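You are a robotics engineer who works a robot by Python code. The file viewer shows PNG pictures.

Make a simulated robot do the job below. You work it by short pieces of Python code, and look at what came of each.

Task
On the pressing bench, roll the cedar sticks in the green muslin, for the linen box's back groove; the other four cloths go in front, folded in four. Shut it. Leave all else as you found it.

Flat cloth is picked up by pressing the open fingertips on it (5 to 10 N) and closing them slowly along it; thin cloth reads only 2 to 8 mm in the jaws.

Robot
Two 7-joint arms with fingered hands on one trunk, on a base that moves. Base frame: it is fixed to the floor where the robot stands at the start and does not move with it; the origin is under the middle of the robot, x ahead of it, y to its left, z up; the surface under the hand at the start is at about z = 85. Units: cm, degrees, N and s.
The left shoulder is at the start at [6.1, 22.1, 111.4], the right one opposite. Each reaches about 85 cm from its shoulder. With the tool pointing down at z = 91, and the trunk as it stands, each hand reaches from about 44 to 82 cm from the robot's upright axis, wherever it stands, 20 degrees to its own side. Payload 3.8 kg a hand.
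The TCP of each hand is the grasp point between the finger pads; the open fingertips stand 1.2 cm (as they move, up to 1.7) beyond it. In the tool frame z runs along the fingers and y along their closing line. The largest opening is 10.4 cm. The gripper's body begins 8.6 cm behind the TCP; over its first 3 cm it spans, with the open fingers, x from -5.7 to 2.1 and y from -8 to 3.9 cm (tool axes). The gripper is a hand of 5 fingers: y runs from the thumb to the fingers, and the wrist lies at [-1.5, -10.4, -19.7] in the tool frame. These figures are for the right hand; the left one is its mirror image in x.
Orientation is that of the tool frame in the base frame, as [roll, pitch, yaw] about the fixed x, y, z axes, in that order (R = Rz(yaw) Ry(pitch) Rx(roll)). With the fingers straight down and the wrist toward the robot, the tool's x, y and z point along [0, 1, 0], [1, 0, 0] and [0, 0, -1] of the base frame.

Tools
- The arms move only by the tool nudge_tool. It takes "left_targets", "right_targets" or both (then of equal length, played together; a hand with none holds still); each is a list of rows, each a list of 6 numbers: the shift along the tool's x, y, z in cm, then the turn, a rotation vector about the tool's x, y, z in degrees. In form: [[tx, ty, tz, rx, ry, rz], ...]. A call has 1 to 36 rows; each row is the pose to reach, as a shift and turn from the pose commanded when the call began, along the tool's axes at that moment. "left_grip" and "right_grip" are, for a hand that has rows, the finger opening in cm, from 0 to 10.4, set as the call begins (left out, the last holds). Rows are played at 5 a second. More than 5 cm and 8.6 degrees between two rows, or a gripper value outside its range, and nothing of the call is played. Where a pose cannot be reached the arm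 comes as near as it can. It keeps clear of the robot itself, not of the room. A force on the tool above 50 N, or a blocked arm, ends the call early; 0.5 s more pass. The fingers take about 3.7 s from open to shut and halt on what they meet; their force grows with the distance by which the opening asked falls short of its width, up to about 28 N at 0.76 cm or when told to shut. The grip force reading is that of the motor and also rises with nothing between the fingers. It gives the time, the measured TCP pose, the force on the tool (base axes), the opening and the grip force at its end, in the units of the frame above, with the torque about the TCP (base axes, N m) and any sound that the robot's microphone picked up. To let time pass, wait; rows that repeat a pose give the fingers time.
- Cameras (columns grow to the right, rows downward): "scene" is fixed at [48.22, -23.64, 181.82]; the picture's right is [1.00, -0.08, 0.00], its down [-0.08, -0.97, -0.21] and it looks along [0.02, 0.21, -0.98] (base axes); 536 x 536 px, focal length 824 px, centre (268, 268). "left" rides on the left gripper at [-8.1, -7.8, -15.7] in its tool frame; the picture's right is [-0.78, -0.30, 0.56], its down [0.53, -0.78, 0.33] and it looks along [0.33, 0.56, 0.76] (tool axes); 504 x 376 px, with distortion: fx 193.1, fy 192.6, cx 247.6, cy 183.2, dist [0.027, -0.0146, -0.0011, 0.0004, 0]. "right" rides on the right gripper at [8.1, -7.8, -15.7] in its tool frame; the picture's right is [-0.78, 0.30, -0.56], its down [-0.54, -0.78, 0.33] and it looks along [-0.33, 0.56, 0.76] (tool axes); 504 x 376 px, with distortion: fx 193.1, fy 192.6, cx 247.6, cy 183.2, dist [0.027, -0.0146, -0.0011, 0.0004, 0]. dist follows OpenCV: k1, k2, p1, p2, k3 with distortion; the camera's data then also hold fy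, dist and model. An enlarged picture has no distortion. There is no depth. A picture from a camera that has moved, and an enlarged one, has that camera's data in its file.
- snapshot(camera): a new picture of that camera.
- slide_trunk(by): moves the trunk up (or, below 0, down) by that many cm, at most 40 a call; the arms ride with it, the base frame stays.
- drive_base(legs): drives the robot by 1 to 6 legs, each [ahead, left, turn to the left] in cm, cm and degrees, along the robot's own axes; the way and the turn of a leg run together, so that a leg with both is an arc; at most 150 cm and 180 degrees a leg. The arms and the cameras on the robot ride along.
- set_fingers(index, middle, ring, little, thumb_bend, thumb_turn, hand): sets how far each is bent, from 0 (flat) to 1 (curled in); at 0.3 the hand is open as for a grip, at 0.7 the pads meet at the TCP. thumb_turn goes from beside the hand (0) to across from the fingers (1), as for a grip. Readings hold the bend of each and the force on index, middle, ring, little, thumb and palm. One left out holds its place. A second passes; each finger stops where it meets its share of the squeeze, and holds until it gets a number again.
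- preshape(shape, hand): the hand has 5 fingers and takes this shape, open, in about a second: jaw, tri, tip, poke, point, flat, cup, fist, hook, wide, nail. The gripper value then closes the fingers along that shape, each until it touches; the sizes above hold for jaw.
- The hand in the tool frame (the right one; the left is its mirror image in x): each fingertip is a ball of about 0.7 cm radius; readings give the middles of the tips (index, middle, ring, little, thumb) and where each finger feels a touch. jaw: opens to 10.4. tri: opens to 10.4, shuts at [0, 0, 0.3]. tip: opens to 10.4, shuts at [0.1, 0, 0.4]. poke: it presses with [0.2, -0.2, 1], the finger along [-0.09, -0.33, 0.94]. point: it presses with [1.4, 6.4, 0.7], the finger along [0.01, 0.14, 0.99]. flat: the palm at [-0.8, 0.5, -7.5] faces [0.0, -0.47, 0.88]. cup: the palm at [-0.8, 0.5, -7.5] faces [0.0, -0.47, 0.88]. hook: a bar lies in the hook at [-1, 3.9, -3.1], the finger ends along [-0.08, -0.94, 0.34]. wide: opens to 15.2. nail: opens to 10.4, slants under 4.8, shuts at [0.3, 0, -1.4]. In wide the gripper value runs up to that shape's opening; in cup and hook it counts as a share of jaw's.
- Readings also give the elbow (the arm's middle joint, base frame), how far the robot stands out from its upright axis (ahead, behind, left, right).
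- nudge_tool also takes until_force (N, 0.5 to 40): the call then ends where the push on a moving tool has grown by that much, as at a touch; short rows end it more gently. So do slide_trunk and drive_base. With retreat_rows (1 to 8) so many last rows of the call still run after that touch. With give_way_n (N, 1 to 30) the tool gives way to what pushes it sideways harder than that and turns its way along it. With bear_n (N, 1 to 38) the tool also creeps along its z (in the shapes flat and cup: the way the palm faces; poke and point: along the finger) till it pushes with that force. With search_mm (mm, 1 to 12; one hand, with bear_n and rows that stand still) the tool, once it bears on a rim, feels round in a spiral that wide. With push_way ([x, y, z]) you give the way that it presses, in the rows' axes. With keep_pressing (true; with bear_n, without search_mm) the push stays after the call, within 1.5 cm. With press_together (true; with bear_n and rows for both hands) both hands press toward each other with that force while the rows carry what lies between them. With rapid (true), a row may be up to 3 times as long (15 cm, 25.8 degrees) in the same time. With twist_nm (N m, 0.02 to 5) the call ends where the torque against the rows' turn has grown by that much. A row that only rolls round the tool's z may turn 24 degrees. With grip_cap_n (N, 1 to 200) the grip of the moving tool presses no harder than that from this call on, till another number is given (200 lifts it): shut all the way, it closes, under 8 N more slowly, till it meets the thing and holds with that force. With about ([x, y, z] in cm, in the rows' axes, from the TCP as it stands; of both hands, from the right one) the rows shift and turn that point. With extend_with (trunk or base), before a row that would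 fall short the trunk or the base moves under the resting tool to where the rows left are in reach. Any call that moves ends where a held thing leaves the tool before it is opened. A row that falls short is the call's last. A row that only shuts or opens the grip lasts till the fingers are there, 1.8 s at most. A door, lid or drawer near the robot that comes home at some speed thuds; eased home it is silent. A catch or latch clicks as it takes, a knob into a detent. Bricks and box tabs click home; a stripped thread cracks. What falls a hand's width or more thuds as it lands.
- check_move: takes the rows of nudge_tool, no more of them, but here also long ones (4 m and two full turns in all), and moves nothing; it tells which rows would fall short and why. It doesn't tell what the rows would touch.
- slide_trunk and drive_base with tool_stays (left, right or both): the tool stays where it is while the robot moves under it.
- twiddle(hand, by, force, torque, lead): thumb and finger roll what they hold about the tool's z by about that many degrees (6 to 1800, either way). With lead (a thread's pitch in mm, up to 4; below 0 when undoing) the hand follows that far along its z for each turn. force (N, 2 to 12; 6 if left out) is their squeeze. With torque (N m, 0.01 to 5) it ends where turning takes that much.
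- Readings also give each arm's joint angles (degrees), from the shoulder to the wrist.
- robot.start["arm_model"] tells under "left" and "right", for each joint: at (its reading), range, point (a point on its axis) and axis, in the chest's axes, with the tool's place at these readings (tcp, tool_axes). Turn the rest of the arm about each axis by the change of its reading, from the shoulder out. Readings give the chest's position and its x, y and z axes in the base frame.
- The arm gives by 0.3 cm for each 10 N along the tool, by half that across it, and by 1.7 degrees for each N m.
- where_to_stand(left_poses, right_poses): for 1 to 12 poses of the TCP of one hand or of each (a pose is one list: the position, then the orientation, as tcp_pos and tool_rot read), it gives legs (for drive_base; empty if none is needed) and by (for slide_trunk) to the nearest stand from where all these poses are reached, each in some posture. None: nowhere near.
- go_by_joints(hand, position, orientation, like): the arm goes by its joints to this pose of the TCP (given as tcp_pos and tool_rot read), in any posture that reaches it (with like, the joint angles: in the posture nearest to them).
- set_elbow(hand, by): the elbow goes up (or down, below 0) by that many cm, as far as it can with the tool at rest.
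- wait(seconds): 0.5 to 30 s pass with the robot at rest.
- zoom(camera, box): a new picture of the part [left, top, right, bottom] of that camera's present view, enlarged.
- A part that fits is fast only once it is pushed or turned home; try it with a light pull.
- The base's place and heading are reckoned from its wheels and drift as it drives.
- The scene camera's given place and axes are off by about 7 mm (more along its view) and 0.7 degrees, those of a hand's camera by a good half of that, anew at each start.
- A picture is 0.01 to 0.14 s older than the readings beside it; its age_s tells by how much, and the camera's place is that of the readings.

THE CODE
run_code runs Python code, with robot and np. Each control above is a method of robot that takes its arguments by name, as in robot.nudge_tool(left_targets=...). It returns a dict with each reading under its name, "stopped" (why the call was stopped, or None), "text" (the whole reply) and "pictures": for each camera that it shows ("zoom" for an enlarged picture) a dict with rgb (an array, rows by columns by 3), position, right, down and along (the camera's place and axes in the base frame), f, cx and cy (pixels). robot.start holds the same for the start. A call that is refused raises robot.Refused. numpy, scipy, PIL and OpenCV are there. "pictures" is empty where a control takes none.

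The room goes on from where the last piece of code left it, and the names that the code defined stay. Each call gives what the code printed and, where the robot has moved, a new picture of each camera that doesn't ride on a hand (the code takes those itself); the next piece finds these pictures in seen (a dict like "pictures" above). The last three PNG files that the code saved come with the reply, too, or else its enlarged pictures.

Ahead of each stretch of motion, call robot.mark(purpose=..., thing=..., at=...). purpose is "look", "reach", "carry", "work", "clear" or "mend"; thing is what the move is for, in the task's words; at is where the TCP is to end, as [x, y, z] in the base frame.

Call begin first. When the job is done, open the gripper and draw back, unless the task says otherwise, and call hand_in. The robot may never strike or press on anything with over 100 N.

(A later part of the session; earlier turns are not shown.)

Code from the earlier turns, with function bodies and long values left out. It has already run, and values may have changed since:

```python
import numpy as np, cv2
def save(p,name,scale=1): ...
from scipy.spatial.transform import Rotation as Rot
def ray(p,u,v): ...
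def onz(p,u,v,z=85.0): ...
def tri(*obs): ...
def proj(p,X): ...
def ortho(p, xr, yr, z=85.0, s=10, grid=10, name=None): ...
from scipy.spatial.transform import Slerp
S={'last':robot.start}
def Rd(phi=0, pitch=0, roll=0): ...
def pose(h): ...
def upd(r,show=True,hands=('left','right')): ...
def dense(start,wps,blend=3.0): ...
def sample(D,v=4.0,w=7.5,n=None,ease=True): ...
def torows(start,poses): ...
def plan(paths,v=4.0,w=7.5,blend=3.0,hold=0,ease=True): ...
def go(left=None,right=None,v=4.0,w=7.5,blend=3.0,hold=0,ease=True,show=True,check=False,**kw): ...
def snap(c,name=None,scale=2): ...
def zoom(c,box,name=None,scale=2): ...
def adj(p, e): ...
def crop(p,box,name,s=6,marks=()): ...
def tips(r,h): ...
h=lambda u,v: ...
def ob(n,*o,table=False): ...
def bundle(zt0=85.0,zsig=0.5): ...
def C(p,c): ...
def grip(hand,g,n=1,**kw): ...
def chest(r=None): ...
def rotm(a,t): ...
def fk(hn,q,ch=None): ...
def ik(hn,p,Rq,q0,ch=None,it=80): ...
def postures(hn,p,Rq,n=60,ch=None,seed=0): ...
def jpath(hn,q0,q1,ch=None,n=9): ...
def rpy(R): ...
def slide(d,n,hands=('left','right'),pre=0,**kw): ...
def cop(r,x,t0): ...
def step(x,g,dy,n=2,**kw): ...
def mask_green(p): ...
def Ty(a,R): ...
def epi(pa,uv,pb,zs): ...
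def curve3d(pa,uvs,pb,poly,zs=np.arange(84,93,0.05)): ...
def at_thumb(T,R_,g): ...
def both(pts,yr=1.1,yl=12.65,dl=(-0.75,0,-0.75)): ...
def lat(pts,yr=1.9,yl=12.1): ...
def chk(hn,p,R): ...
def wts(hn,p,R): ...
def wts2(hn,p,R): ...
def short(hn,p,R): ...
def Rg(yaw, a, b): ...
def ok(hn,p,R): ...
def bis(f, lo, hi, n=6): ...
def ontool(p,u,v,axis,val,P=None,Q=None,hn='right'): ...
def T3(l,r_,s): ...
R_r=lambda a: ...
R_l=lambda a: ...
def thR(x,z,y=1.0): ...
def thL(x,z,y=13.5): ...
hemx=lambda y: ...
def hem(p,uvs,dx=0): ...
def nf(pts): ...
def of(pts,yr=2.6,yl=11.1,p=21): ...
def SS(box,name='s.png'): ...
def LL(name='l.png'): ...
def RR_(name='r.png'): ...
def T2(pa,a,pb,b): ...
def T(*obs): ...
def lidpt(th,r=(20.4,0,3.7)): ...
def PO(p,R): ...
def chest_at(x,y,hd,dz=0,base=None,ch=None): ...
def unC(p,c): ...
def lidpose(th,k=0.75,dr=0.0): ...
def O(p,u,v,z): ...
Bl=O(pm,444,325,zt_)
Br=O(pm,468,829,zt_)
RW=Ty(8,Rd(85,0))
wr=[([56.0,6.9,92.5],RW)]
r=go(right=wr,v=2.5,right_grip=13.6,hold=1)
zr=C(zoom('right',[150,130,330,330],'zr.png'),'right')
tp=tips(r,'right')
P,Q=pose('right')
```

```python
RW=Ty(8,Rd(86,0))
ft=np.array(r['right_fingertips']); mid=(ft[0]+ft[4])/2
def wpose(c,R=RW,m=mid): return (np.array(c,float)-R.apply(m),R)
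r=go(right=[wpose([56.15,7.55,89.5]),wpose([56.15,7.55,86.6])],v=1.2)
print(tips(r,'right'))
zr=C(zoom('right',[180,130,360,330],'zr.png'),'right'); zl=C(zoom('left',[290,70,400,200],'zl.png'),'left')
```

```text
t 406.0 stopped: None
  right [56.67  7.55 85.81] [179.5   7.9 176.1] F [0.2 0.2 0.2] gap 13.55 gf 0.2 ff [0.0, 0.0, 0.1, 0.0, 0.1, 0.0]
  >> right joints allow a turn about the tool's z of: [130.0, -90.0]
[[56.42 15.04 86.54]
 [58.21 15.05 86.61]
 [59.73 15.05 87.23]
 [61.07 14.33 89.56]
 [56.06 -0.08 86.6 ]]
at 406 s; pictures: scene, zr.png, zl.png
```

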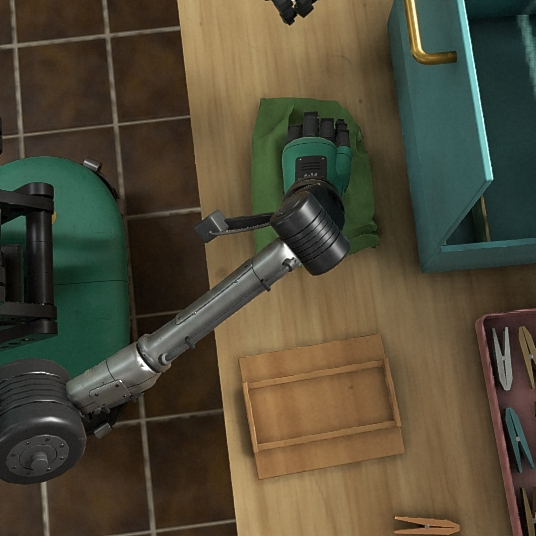

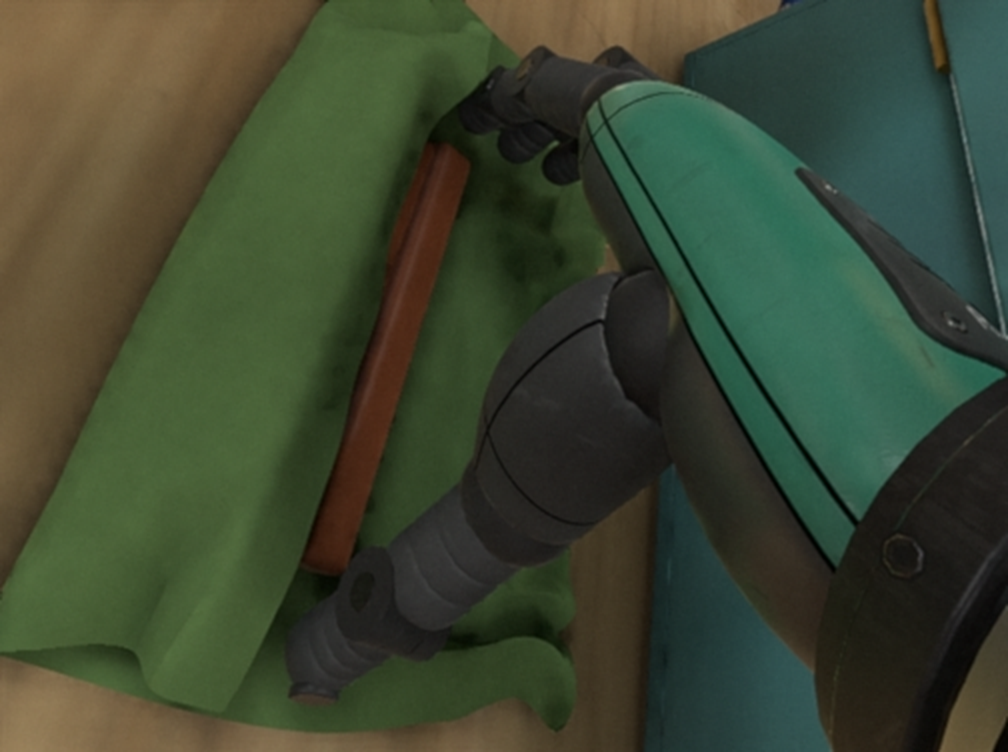

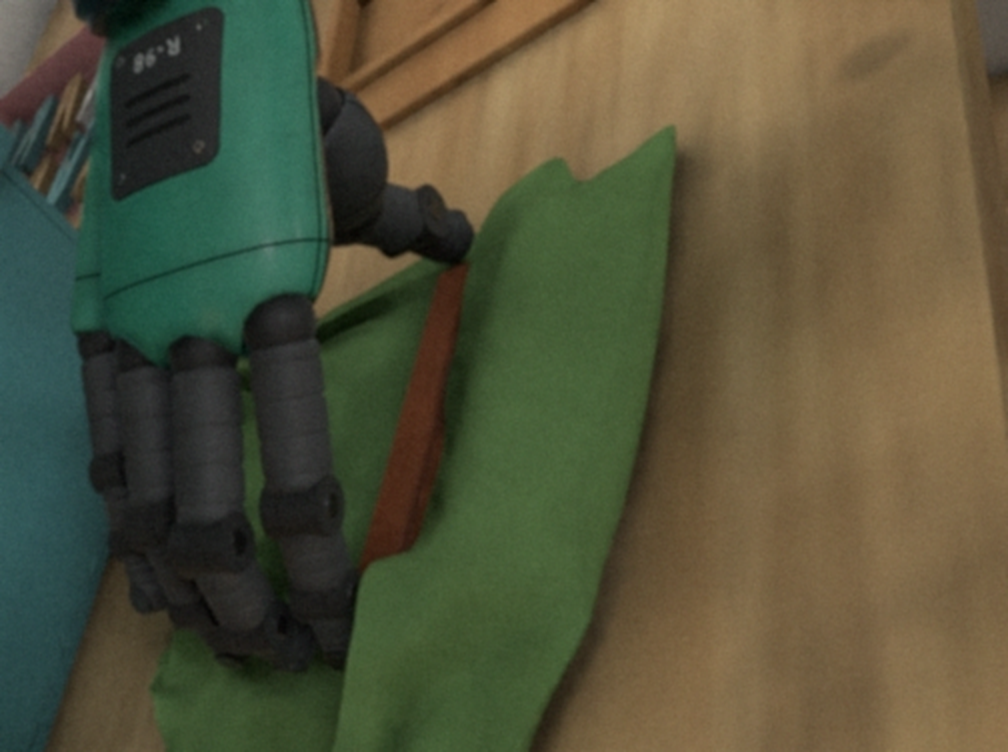

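```python
for uv in ((318,662),(392,602),(470,535),(545,420)): print(uv,ontool(zr,uv[0]/2,uv[1]/2,0,0.0))
for uv in ((480,115),(510,98),(555,85)): print(uv,ontool(zr,uv[0]/2,uv[1]/2,0,0.65))
for z in (86.2,86.5,86.8): 
    a,b=O(zr,455,153,z),O(zr,326,565,z); print(z,a,b,np.linalg.norm(a-b).round(2))
```

```text
(318, 662) [ 0.   -7.48 -1.05]
(392, 602) [ 0.   -6.22 -3.07]
(470, 535) [ 0.   -4.98 -4.92]
(545, 420) [ 0.   -3.   -6.25]
(480, 115) [ 0.65  7.08 -1.02]
(510, 98) [ 0.65  6.89 -2.5 ]
(555, 85) [ 0.65  6.06 -4.6 ]
86.2 [56.27 13.34 86.2 ] [55.97  1.79 86.2 ] 11.55
86.5 [56.06 13.07 86.5 ] [55.76  1.76 86.5 ] 11.31
86.8 [55.84 12.8  86.8 ] [55.55  1.73 86.8 ] 11.07
at 406 s; pictures: none, as the robot has not moved
```

```python
r=slide([-0.05,0.05,-1.2],6,('right',),until_force=1.5)
print(tips(r,'right'))
```

```text
t 407.5 stopped: stopped in row 5 (right hand): the force on the tool changed by as much as was asked; the commanded pose now lies on the row's line, as far along as the tool got
  right [56.56  7.64 85.28] [179.6   7.9 176.1] F [0.1 0.3 1.3] gap 13.5 gf 0.0 ff [0.0, 0.0, 0.1, 0.1, 0.0, 0.1]
  >> right joints allow a turn about the tool's z of: [130.0, -80.0]
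  >> stopped in row 5 (right hand): the force on the tool changed by as much as was asked; the commanded pose now lies on the row's line, as far along as the tool got
   torque right [-0.09, 0.02, 0.02] None
[[56.31 15.13 86.  ]
 [58.11 15.14 86.06]
 [59.62 15.14 86.69]
 [60.97 14.42 89.02]
 [56.11  0.22 86.04]]
at 408 s; pictures: scene
```

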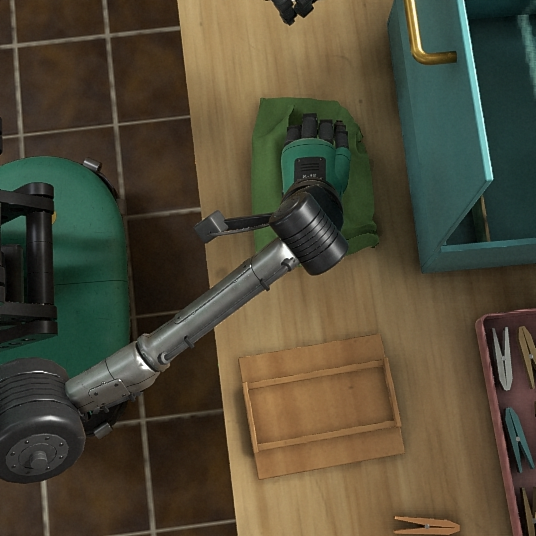

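```python
r=slide([-0.15,-0.05,0.55],3,('right',),right_grip=12.6,grip_cap_n=5)
print(np.array(r['right_fingertips'])); print(tips(r,'right'))
zr=C(zoom('right',[180,130,360,330],'zr.png'),'right')
```

```text
t 408.6 stopped: None
  right [56.42  7.51 85.84] [179.5   7.9 176.1] F [0.1 0.3 0.2] gap 12.82 gf 4.8 ff [0.1, 0.0, 0.0, 0.1, 0.1, 0.1]
  >> right joints allow a turn about the tool's z of: [140.0, -90.0]
   torque right [-0.04, 0.01, 0.03] None
[[ 0.55  6.9  -0.43]
 [-1.13  7.08 -0.36]
 [-2.76  6.86 -0.51]
 [-4.26  6.34 -2.43]
 [ 0.   -6.94 -0.41]]
[[56.28 14.43 86.25]
 [57.96 14.5  86.41]
 [59.54 14.17 86.78]
 [60.72 13.55 88.89]
 [55.9   0.59 86.19]]
at 409 s; pictures: scene, zr.png
```

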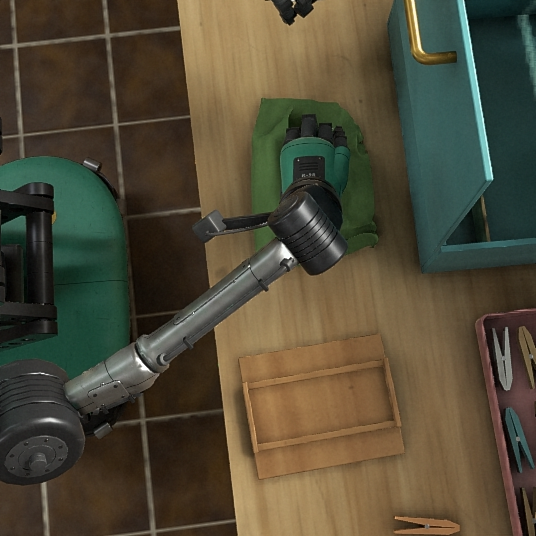

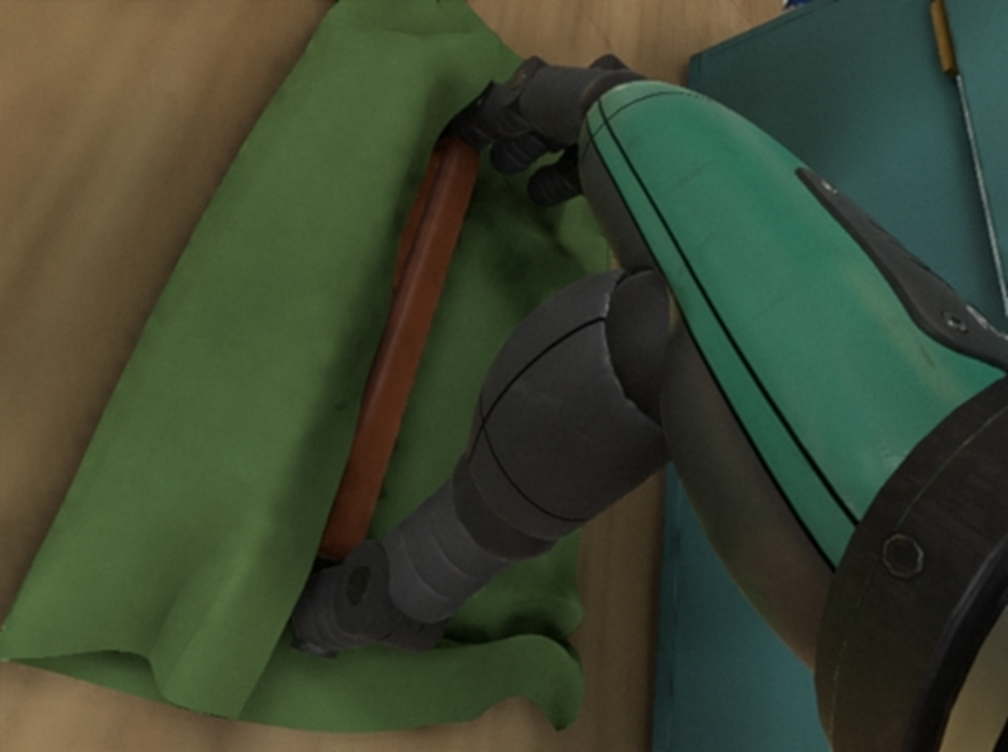

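```python
r=slide([0,0,0.2],3,('right',),right_grip=10.6,grip_cap_n=5)
r=grip('right',10.6,2,grip_cap_n=5)
print(np.array(r['right_fingertips']),r['right_touch']); print(tips(r,'right'))
zr=C(zoom('right',[180,130,360,330],'zr.png'),'right'); zl=C(zoom('left',[290,70,400,200],'zl.png'),'left')
```

```text
t 410.0 stopped: None
  right [56.37  7.52 86.02] [179.5   7.9 176.1] F [0.3 0.1 0. ] gap 12.1 gf 4.6 ff [3.0, 0.0, 0.1, 0.1, 3.1, 0.1]
  >> right joints allow a turn about the tool's z of: [140.0, -90.0]
   torque right [-0.02, 0.01, 0.03] [[0.68, 6.19, -0.76], None, None, None, [0.01, -5.77, -0.69]]
t 410.5 stopped: None
  right [56.37  7.51 86.01] [179.5   7.9 176.1] F [0.3 0.1 0.1] gap 12.07 gf 4.9 ff [3.2, 0.0, 0.0, 0.0, 3.2, 0.1]
  >> right joints allow a turn about the tool's z of: [140.0, -90.0]
[[ 0.59  6.93 -0.3 ]
 [-1.12  6.75 -0.25]
 [-2.71  6.39 -0.22]
 [-4.29  6.13 -2.23]
 [ 0.04 -6.38 -0.17]] [[0.63, 6.2, -0.78], None, None, None, [-0.07, -5.83, -0.62]]
[[56.21 14.46 86.29]
 [57.89 14.17 86.47]
 [59.44 13.7  86.66]
 [60.71 13.34 88.86]
 [55.88  1.15 86.12]]
at 411 s; pictures: scene, zr.png, zl.png
```

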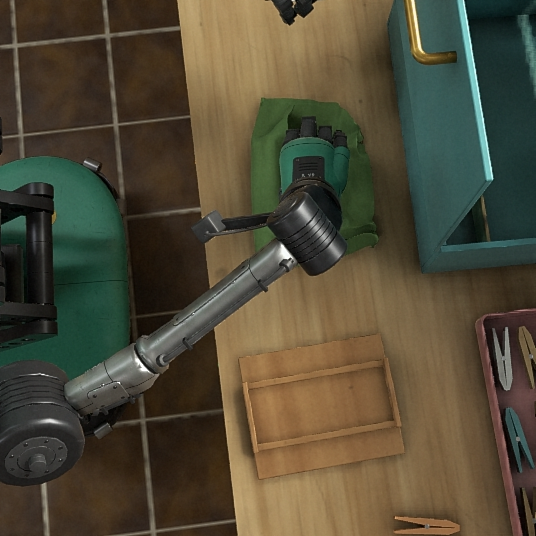

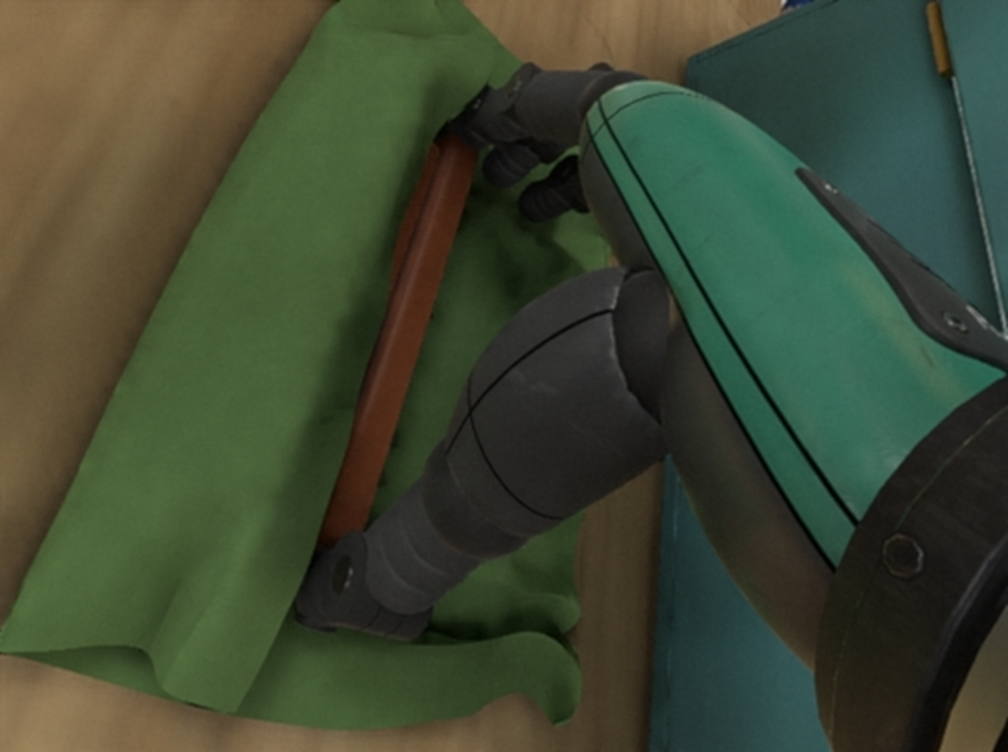

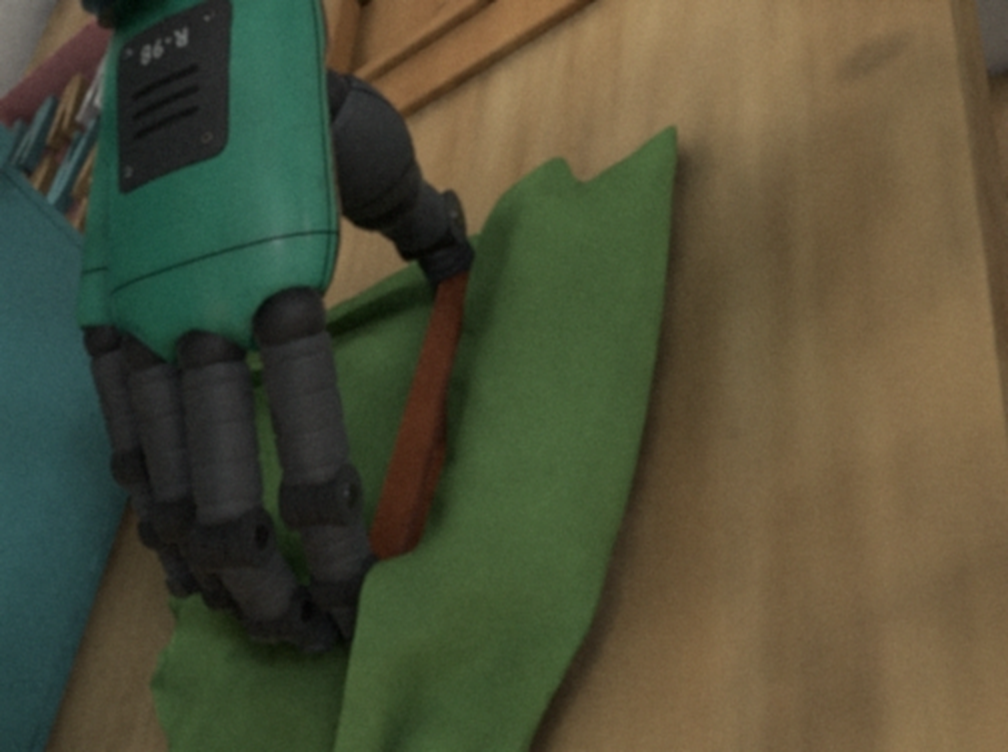

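```python
robot.mark(purpose='carry',thing='outer cedar stick: onto its neighbour, two by two',at=[55.05,7.1,87.3])
P,Q=pose('right'); PB0=P.copy()
r=go(right=[(P+[0.1,0,0.7],Q),(P+[0.05,-0.2,1.55],Q),(P+[-0.9,-0.45,1.55],Q)],v=0.35,blend=0.4)
print(r['right_touch'])
zr=C(zoom('right',[180,130,360,330],'zr.png'),'right'); zl=C(zoom('left',[290,70,400,200],'zl.png'),'left')
```

```text
t 412.8 stopped: None
  right [55.5   7.12 87.53] [179.5   7.9 176. ] F [ 0.3  0.3 -0.1] gap 12.07 gf 5.3 ff [3.2, 0.1, 0.0, 0.0, 3.3, 0.0]
  >> right joints allow a turn about the tool's z of: [140.0, -130.0]
[[0.72, 6.27, -0.77], None, None, None, [-0.01, -5.81, -0.56]]
at 413 s; pictures: scene, zr.png, zl.png
```

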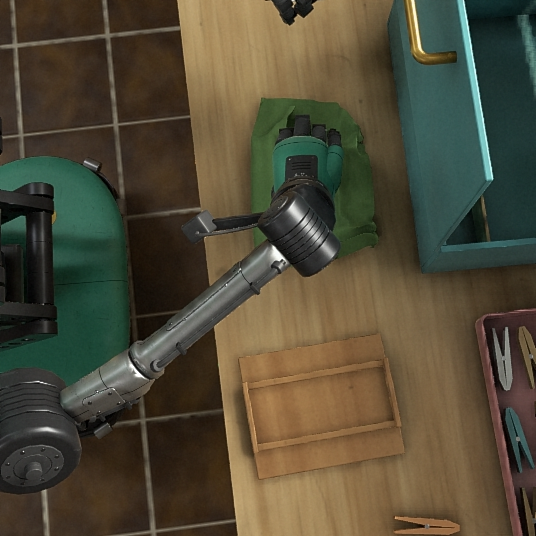

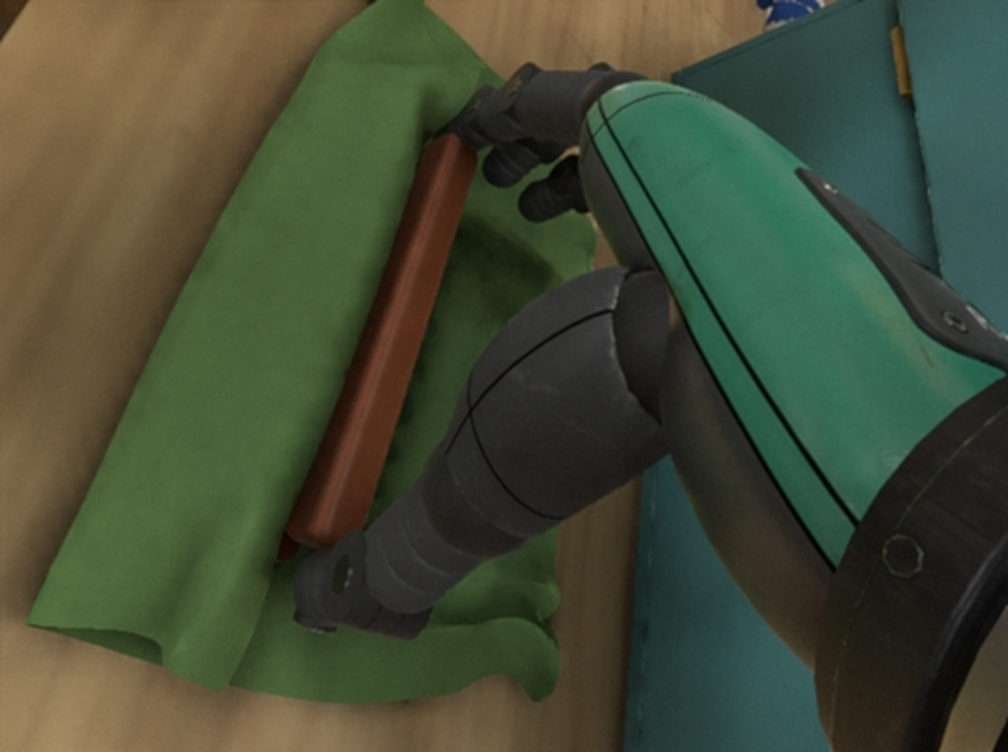

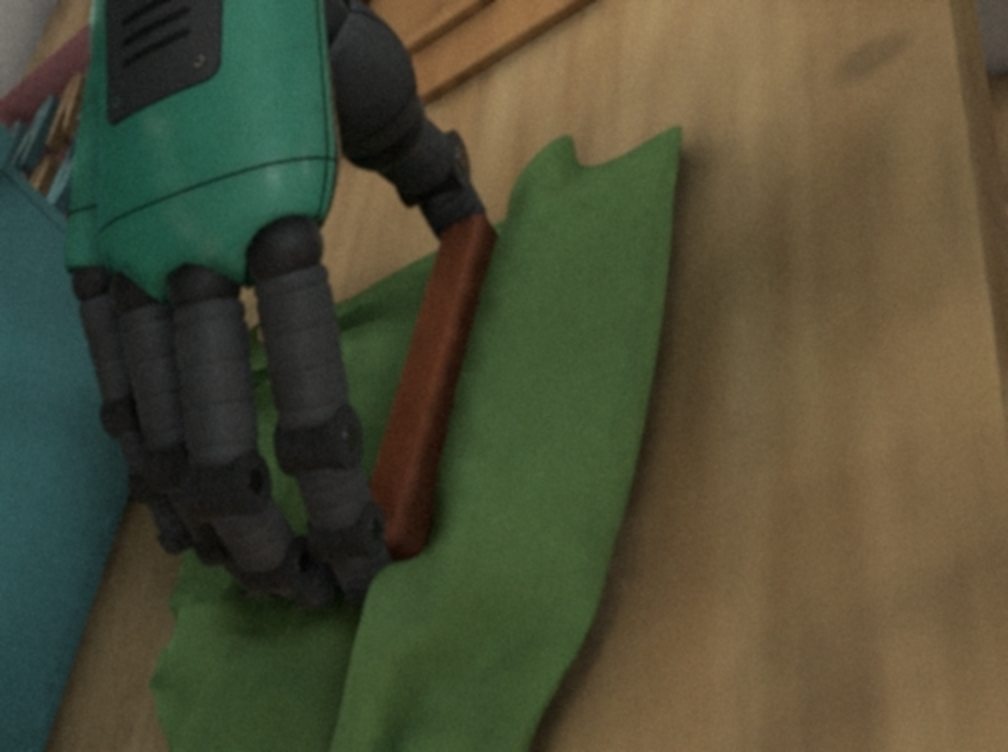

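```python
z1=C(zoom('right',[205,235,265,305],'z1.png'),'right'); z2=C(zoom('right',[235,145,295,215],'z2.png'),'right'); z3=C(zoom('left',[310,95,380,185],'z3.png'),'left')
```

```text
at 413 s; pictures: z1.png, z2.png, z3.png
```

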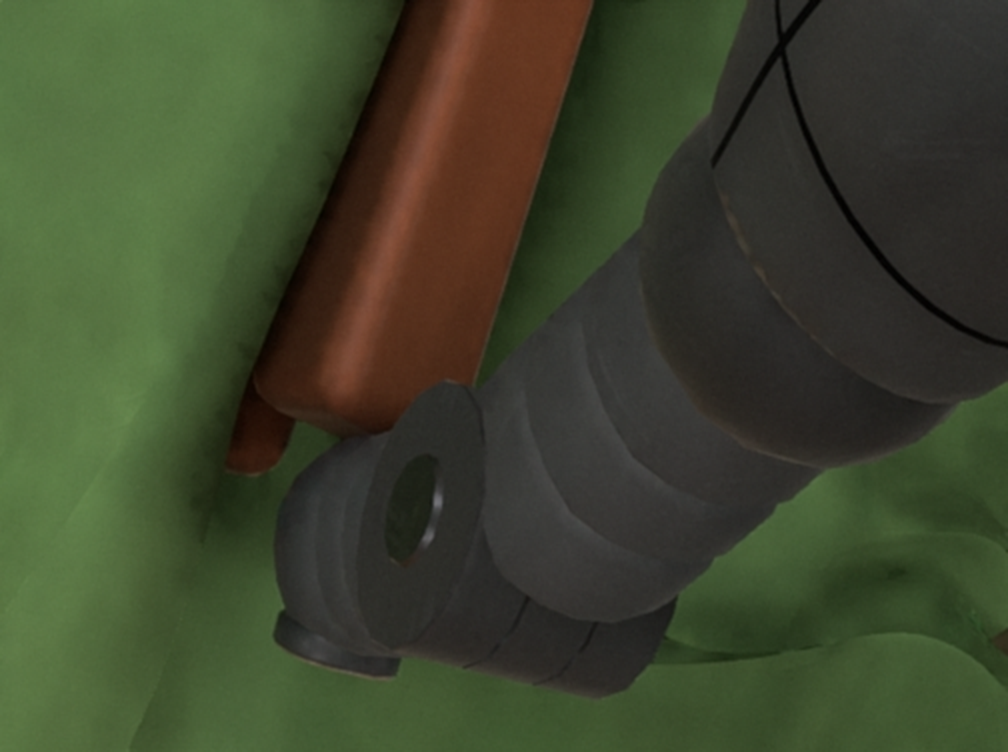

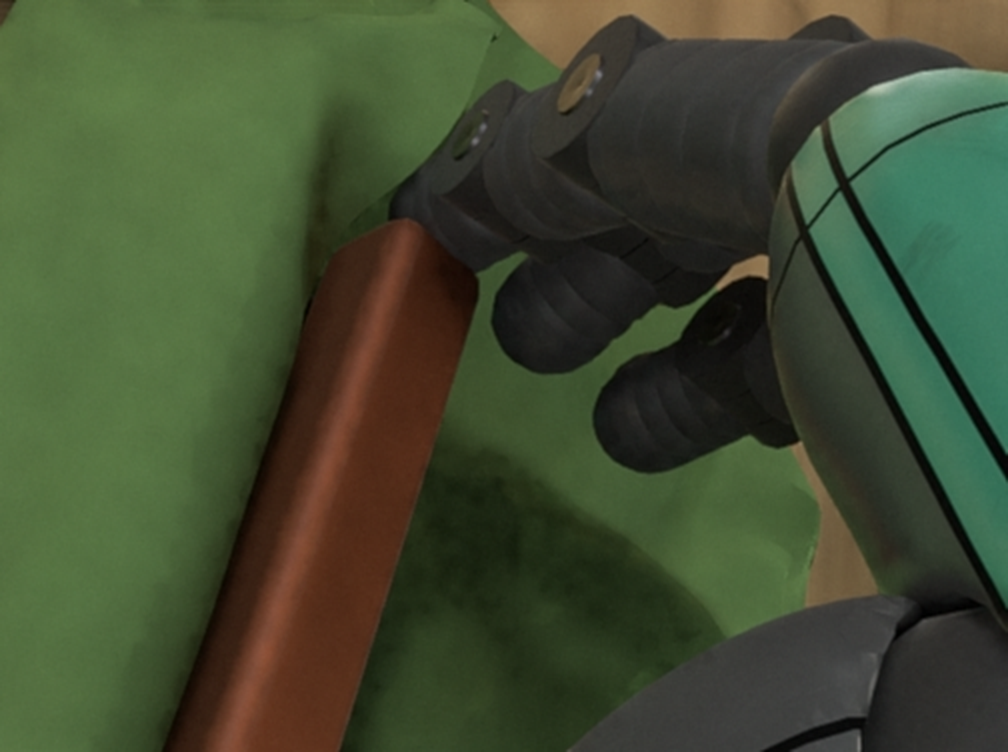

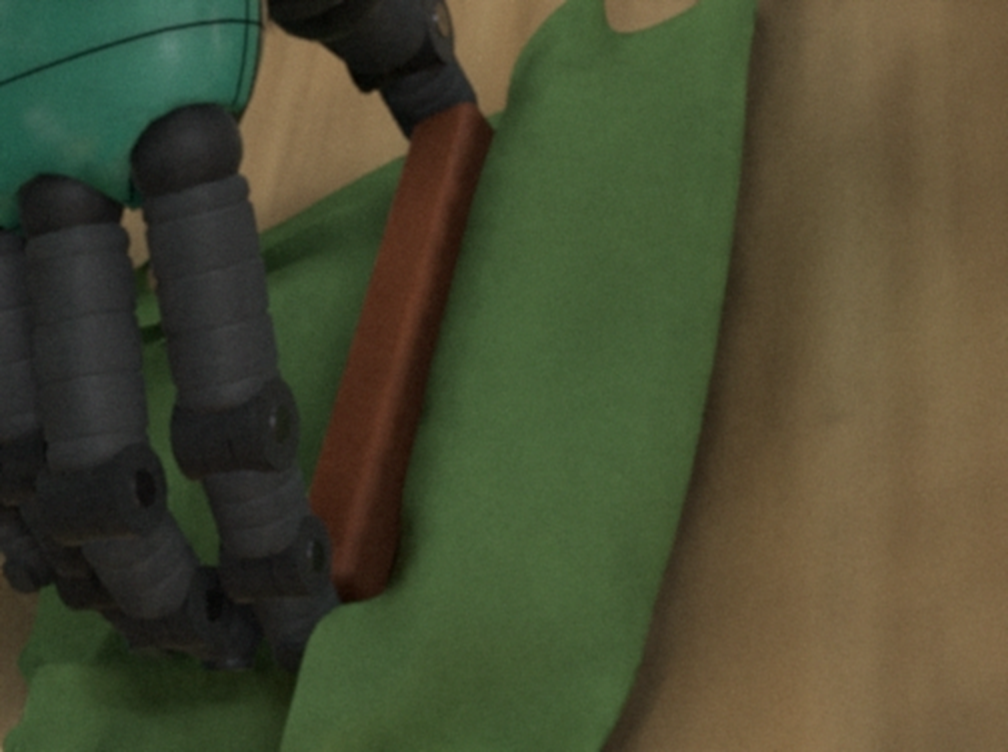

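```python
RPu=Ty(63,Rd(-86,0))
gP=4.5
ftl=np.array([[-0.6,gP/2+0.72,0.4],[0,-(gP/2+0.78),0.3]]); midl=ftl.mean(0)
DLp=np.array([-0.35,0.4,-0.6])
def push_pose(x,z,y=6.8): return (np.array([x,y,z])+DLp-RPu.apply(midl),RPu)
P,Q=pose('left')
wl=[([48.5,17,94],Slerp([0,1],Rot.concatenate([Q,RPu]))(0.6)),push_pose(47.0,88.5),push_pose(48.6,87.0)]
r=go(left=wl,check=True)
print(short('left',*push_pose(51,87.4)))
for o in postures('left',*push_pose(49,87)): print(o[0].round(),o[1].round(),round(o[2]))
print(S['last']['left_elbow'])
```

```text
10 rows: every row is in reach
left fingertips at the last pose, as now bent (base frame): [[48.1, 4.7, 86.3], [49.0, 4.9, 87.8], [49.4, 5.0, 89.5], [49.0, 4.9, 91.4], [48.2, 9.7, 86.6]]
OK
[ 104.   15. -140.  117.  -21.  -60.   63.] [ 35.  40. 121.] 7
[  89.   28. -125.  117.  -24.  -54.   44.] [ 32.  46. 114.] 22
[  60.   38.  -96.  117.  158.   45. -164.] [ 26.  49. 104.] 6
[ 41.  37. -77. 117. -17. -40.  -4.] [21. 49. 99.] 27
[ 36.  36. -72. 117. 164.  39. 171.] [20. 49. 98.] 0
[ 23.  31. -59. 117. -10. -36. -26.] [15. 46. 94.] 27
[ -16.  -23.  -18.  117.   22.  -45. -123.] [-1. 21. 93.] 0
[ -16.  -23.  -18.  117. -158.   45.   57.] [-1. 21. 93.] 0
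[  6.  17. -41. 117.   3. -35. -59.] [ 8. 40. 90.] 27
[ -3.   6. -32. 117.  11. -37. -80.] [ 4. 35. 90.] 27
[19.8, 59.3, 122.41]
at 413 s; pictures: scene
```

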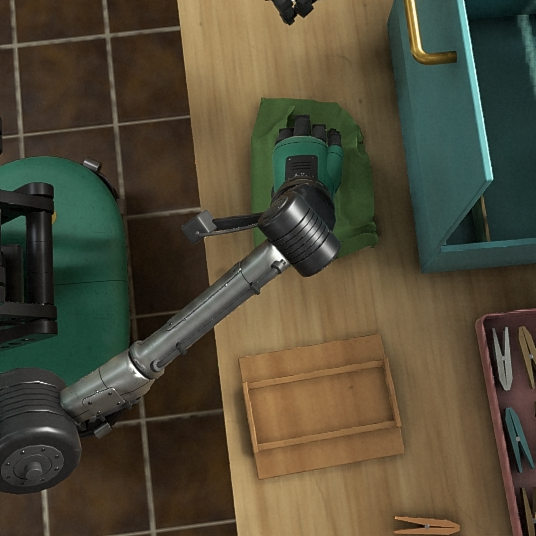

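```python
robot.mark(purpose='reach',thing='green muslin: near fold',at=[48.2,7.2,86.6])
P,Q=pose('right')
wr=[(np.array([PB0[0]+0.12,P[1],P[2]]),Q),(np.array([PB0[0]+0.08,P[1],PB0[2]+0.02]),Q)]
PL=plan({'left':wl},2.2,7.0,3.0); PRr=plan({'right':wr},0.3,7,0.3)
n=max(len(PL['left']),len(PRr['right'])); print(len(PL['left']),len(PRr['right']))
def pad(l,n): return l+[l[-1]]*(n-len(l))
r=upd(robot.nudge_tool(left_targets=torows(pose('left'),pad(PL['left'],n)),right_targets=torows(pose('right'),pad(PRr['right'],n)),left_grip=gP))
print(tips(r,'left'))
zr=C(zoom('right',[130,130,330,330],'zr.png'),'right'); pL=LL(); pm=SS([195,85,395,285])
```

```text
13 10
t 415.9 stopped: None
  left [48.04  7.21 86.8 ] [172.2 -62.7   8.6] F [ 0.1 -0.4  0.3] gap 4.26 gf 0.1 ff [0.1, 0.0, 0.1, 0.0, 0.1, 0.0]
  right [56.43  7.06 86.09] [179.5   7.9 176.1] F [0.2 0.2 0.1] gap 12.07 gf 5.5 ff [3.2, 0.0, 0.0, 0.0, 3.3, 0.1]
  >> left joints allow a turn about the tool's z of: [210.0, -170.0]
  >> right joints allow a turn about the tool's z of: [140.0, -110.0]
[[48.25  4.2  86.25]
 [48.93  4.44 87.79]
 [49.43  4.43 89.49]
 [49.05  4.34 91.46]
 [48.25 10.16 86.49]]
at 416 s; pictures: scene, zr.png, l.png, s.png
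```

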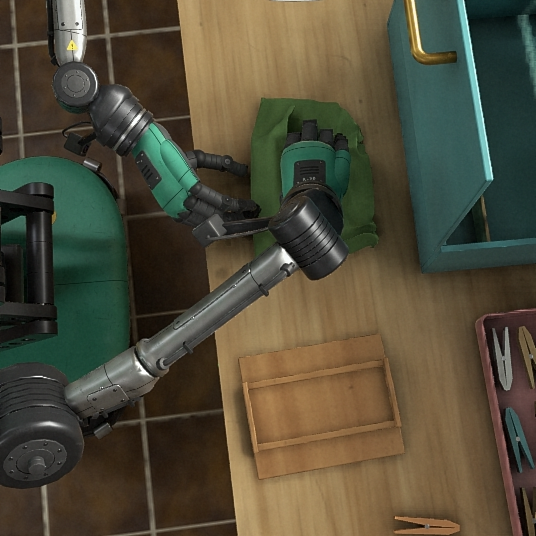

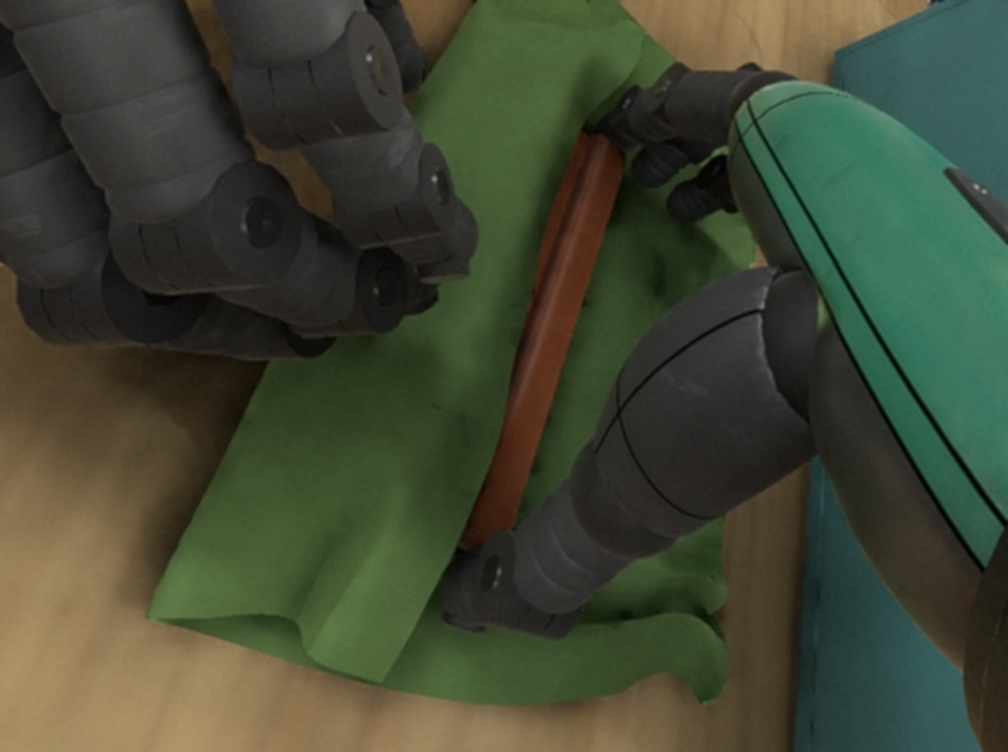

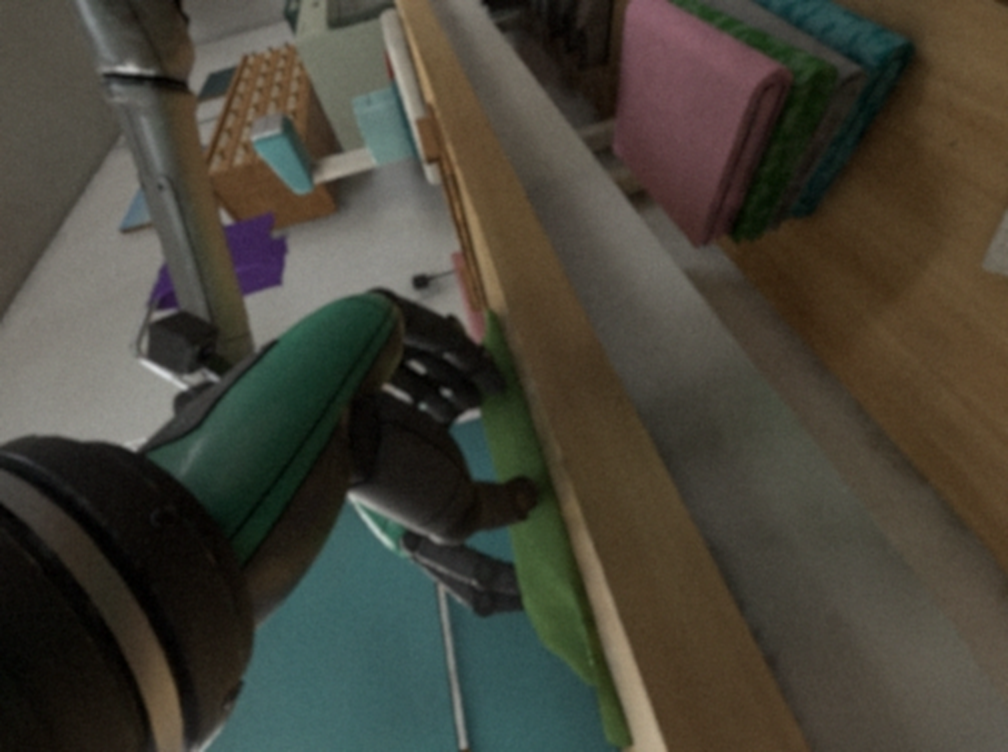

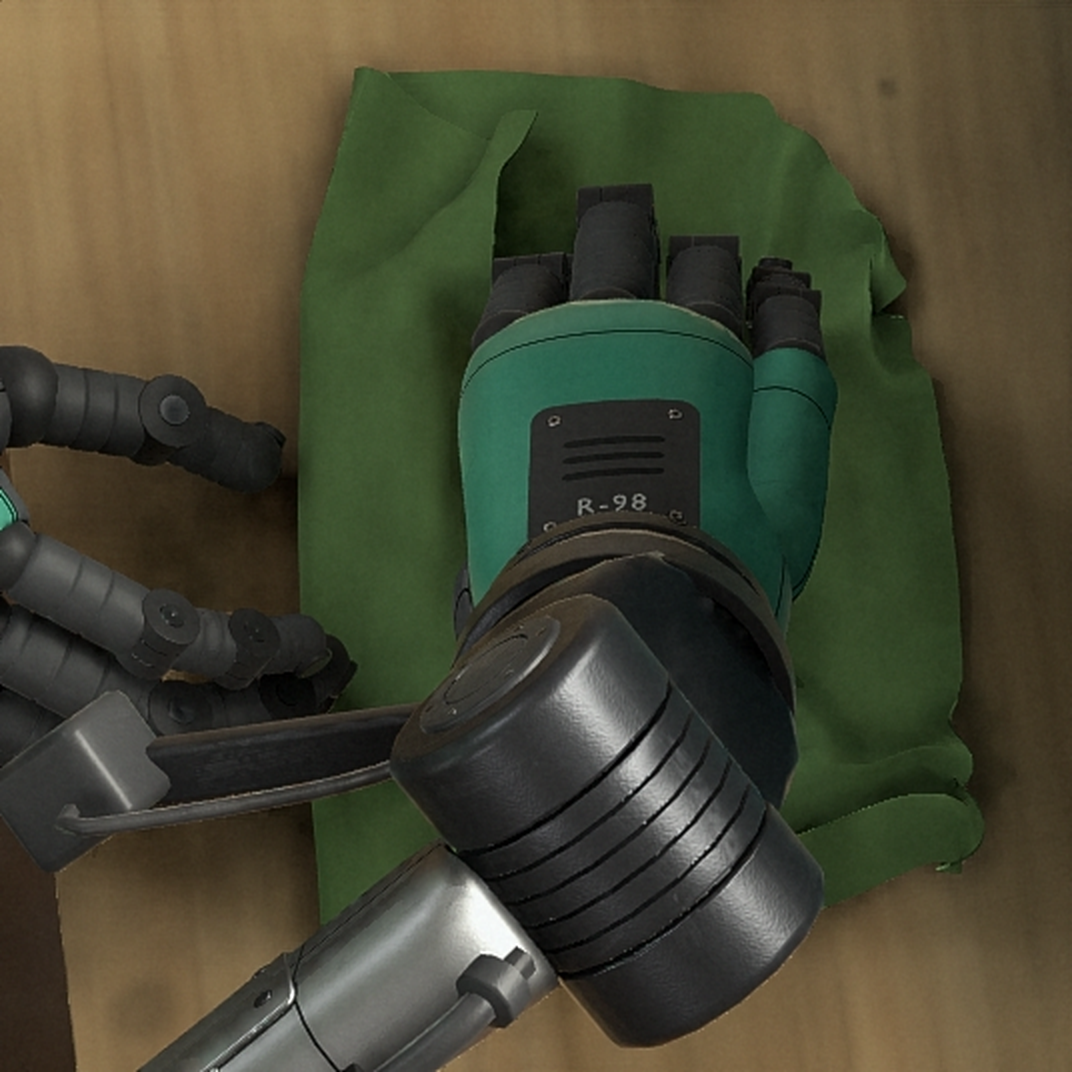

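```python
robot.mark(purpose='work',thing='green muslin: snug the inner turn',at=[49.8,7.2,87.0])
r=slide([1.7,0,0.2],7,('left',))
zr=C(zoom('right',[130,130,330,330],'zr.png'),'right'); pm=SS([195,85,395,285])
```

```text
t 417.6 stopped: None
  left [49.72  7.2  87.02] [172.2 -62.6   8.7] F [-0.2 -0.1  0.4] gap 4.26 gf 0.0 ff [0.0, 0.0, 0.1, 0.1, 0.0, 0.0]
  >> left joints allow a turn about the tool's z of: [230.0, -170.0]
   torque left [0.03, 0.02, 0.05] None
at 418 s; pictures: scene, zr.png, s.png
```

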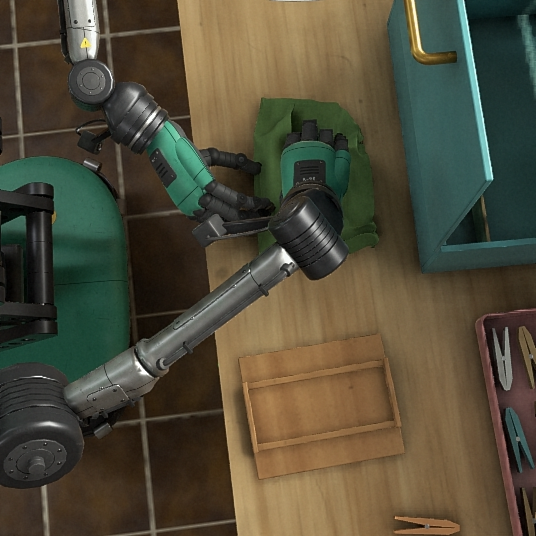

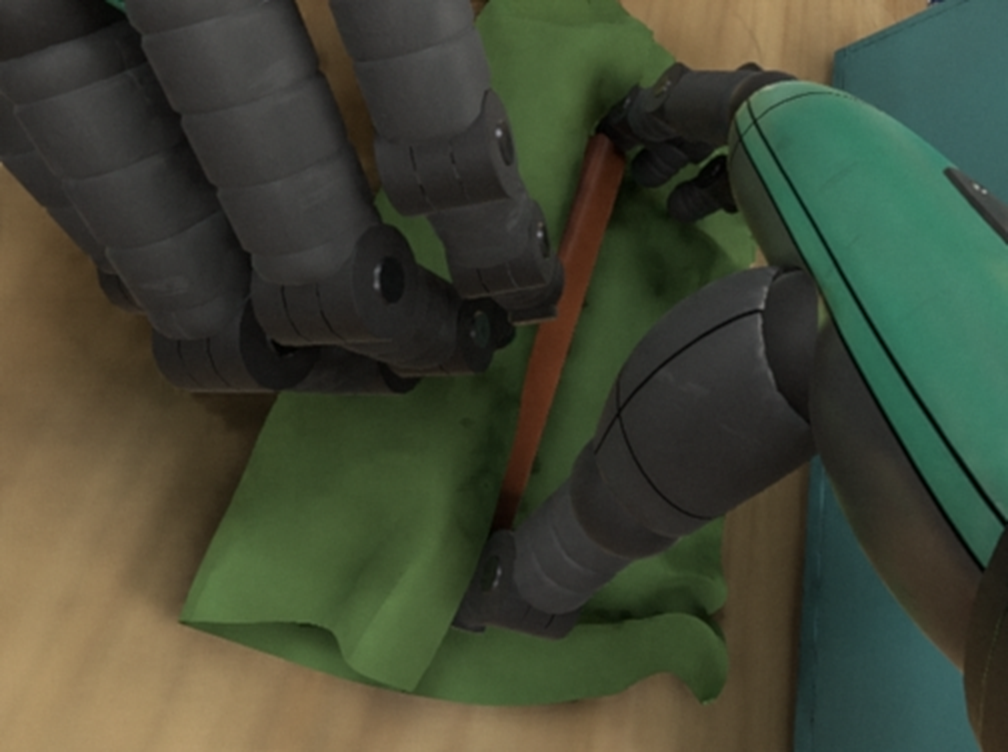

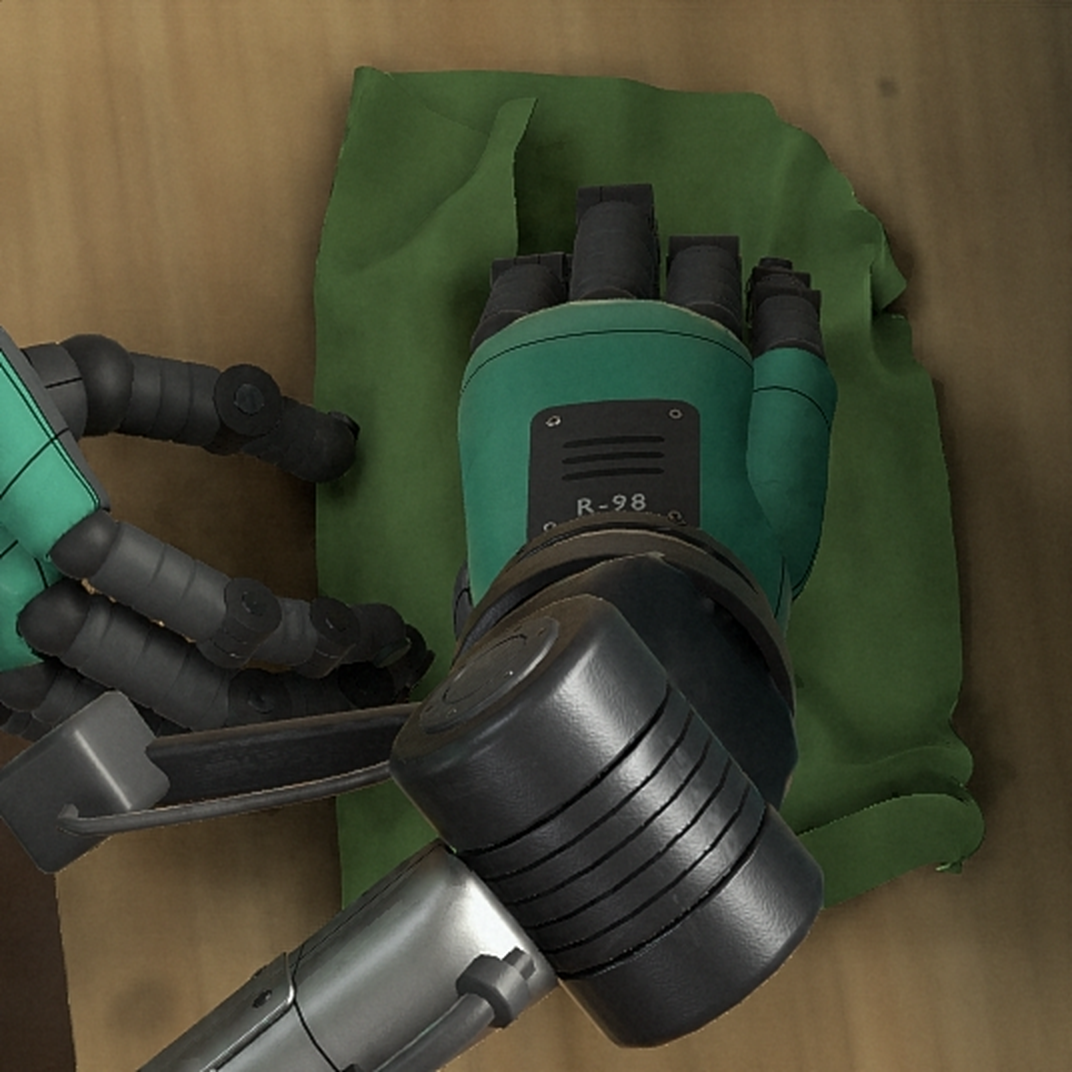

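```python
r=slide([0.7,0,0.45],5,('left',))
zr=C(zoom('right',[180,130,330,330],'zr.png'),'right'); pm=SS([195,85,395,285])
```

```text
t 419.0 stopped: None
  left [50.46  7.15 87.45] [171.9 -62.6   8.9] F [-0.2 -0.3 -0.2] gap 4.26 gf 0.0 ff [0.0, 0.0, 0.1, 0.1, 0.1, 0.1]
  >> left joints allow a turn about the tool's z of: [230.0, -170.0]
   torque left [-0.02, -0.04, 0.03] None
at 419 s; pictures: scene, zr.png, s.png
```

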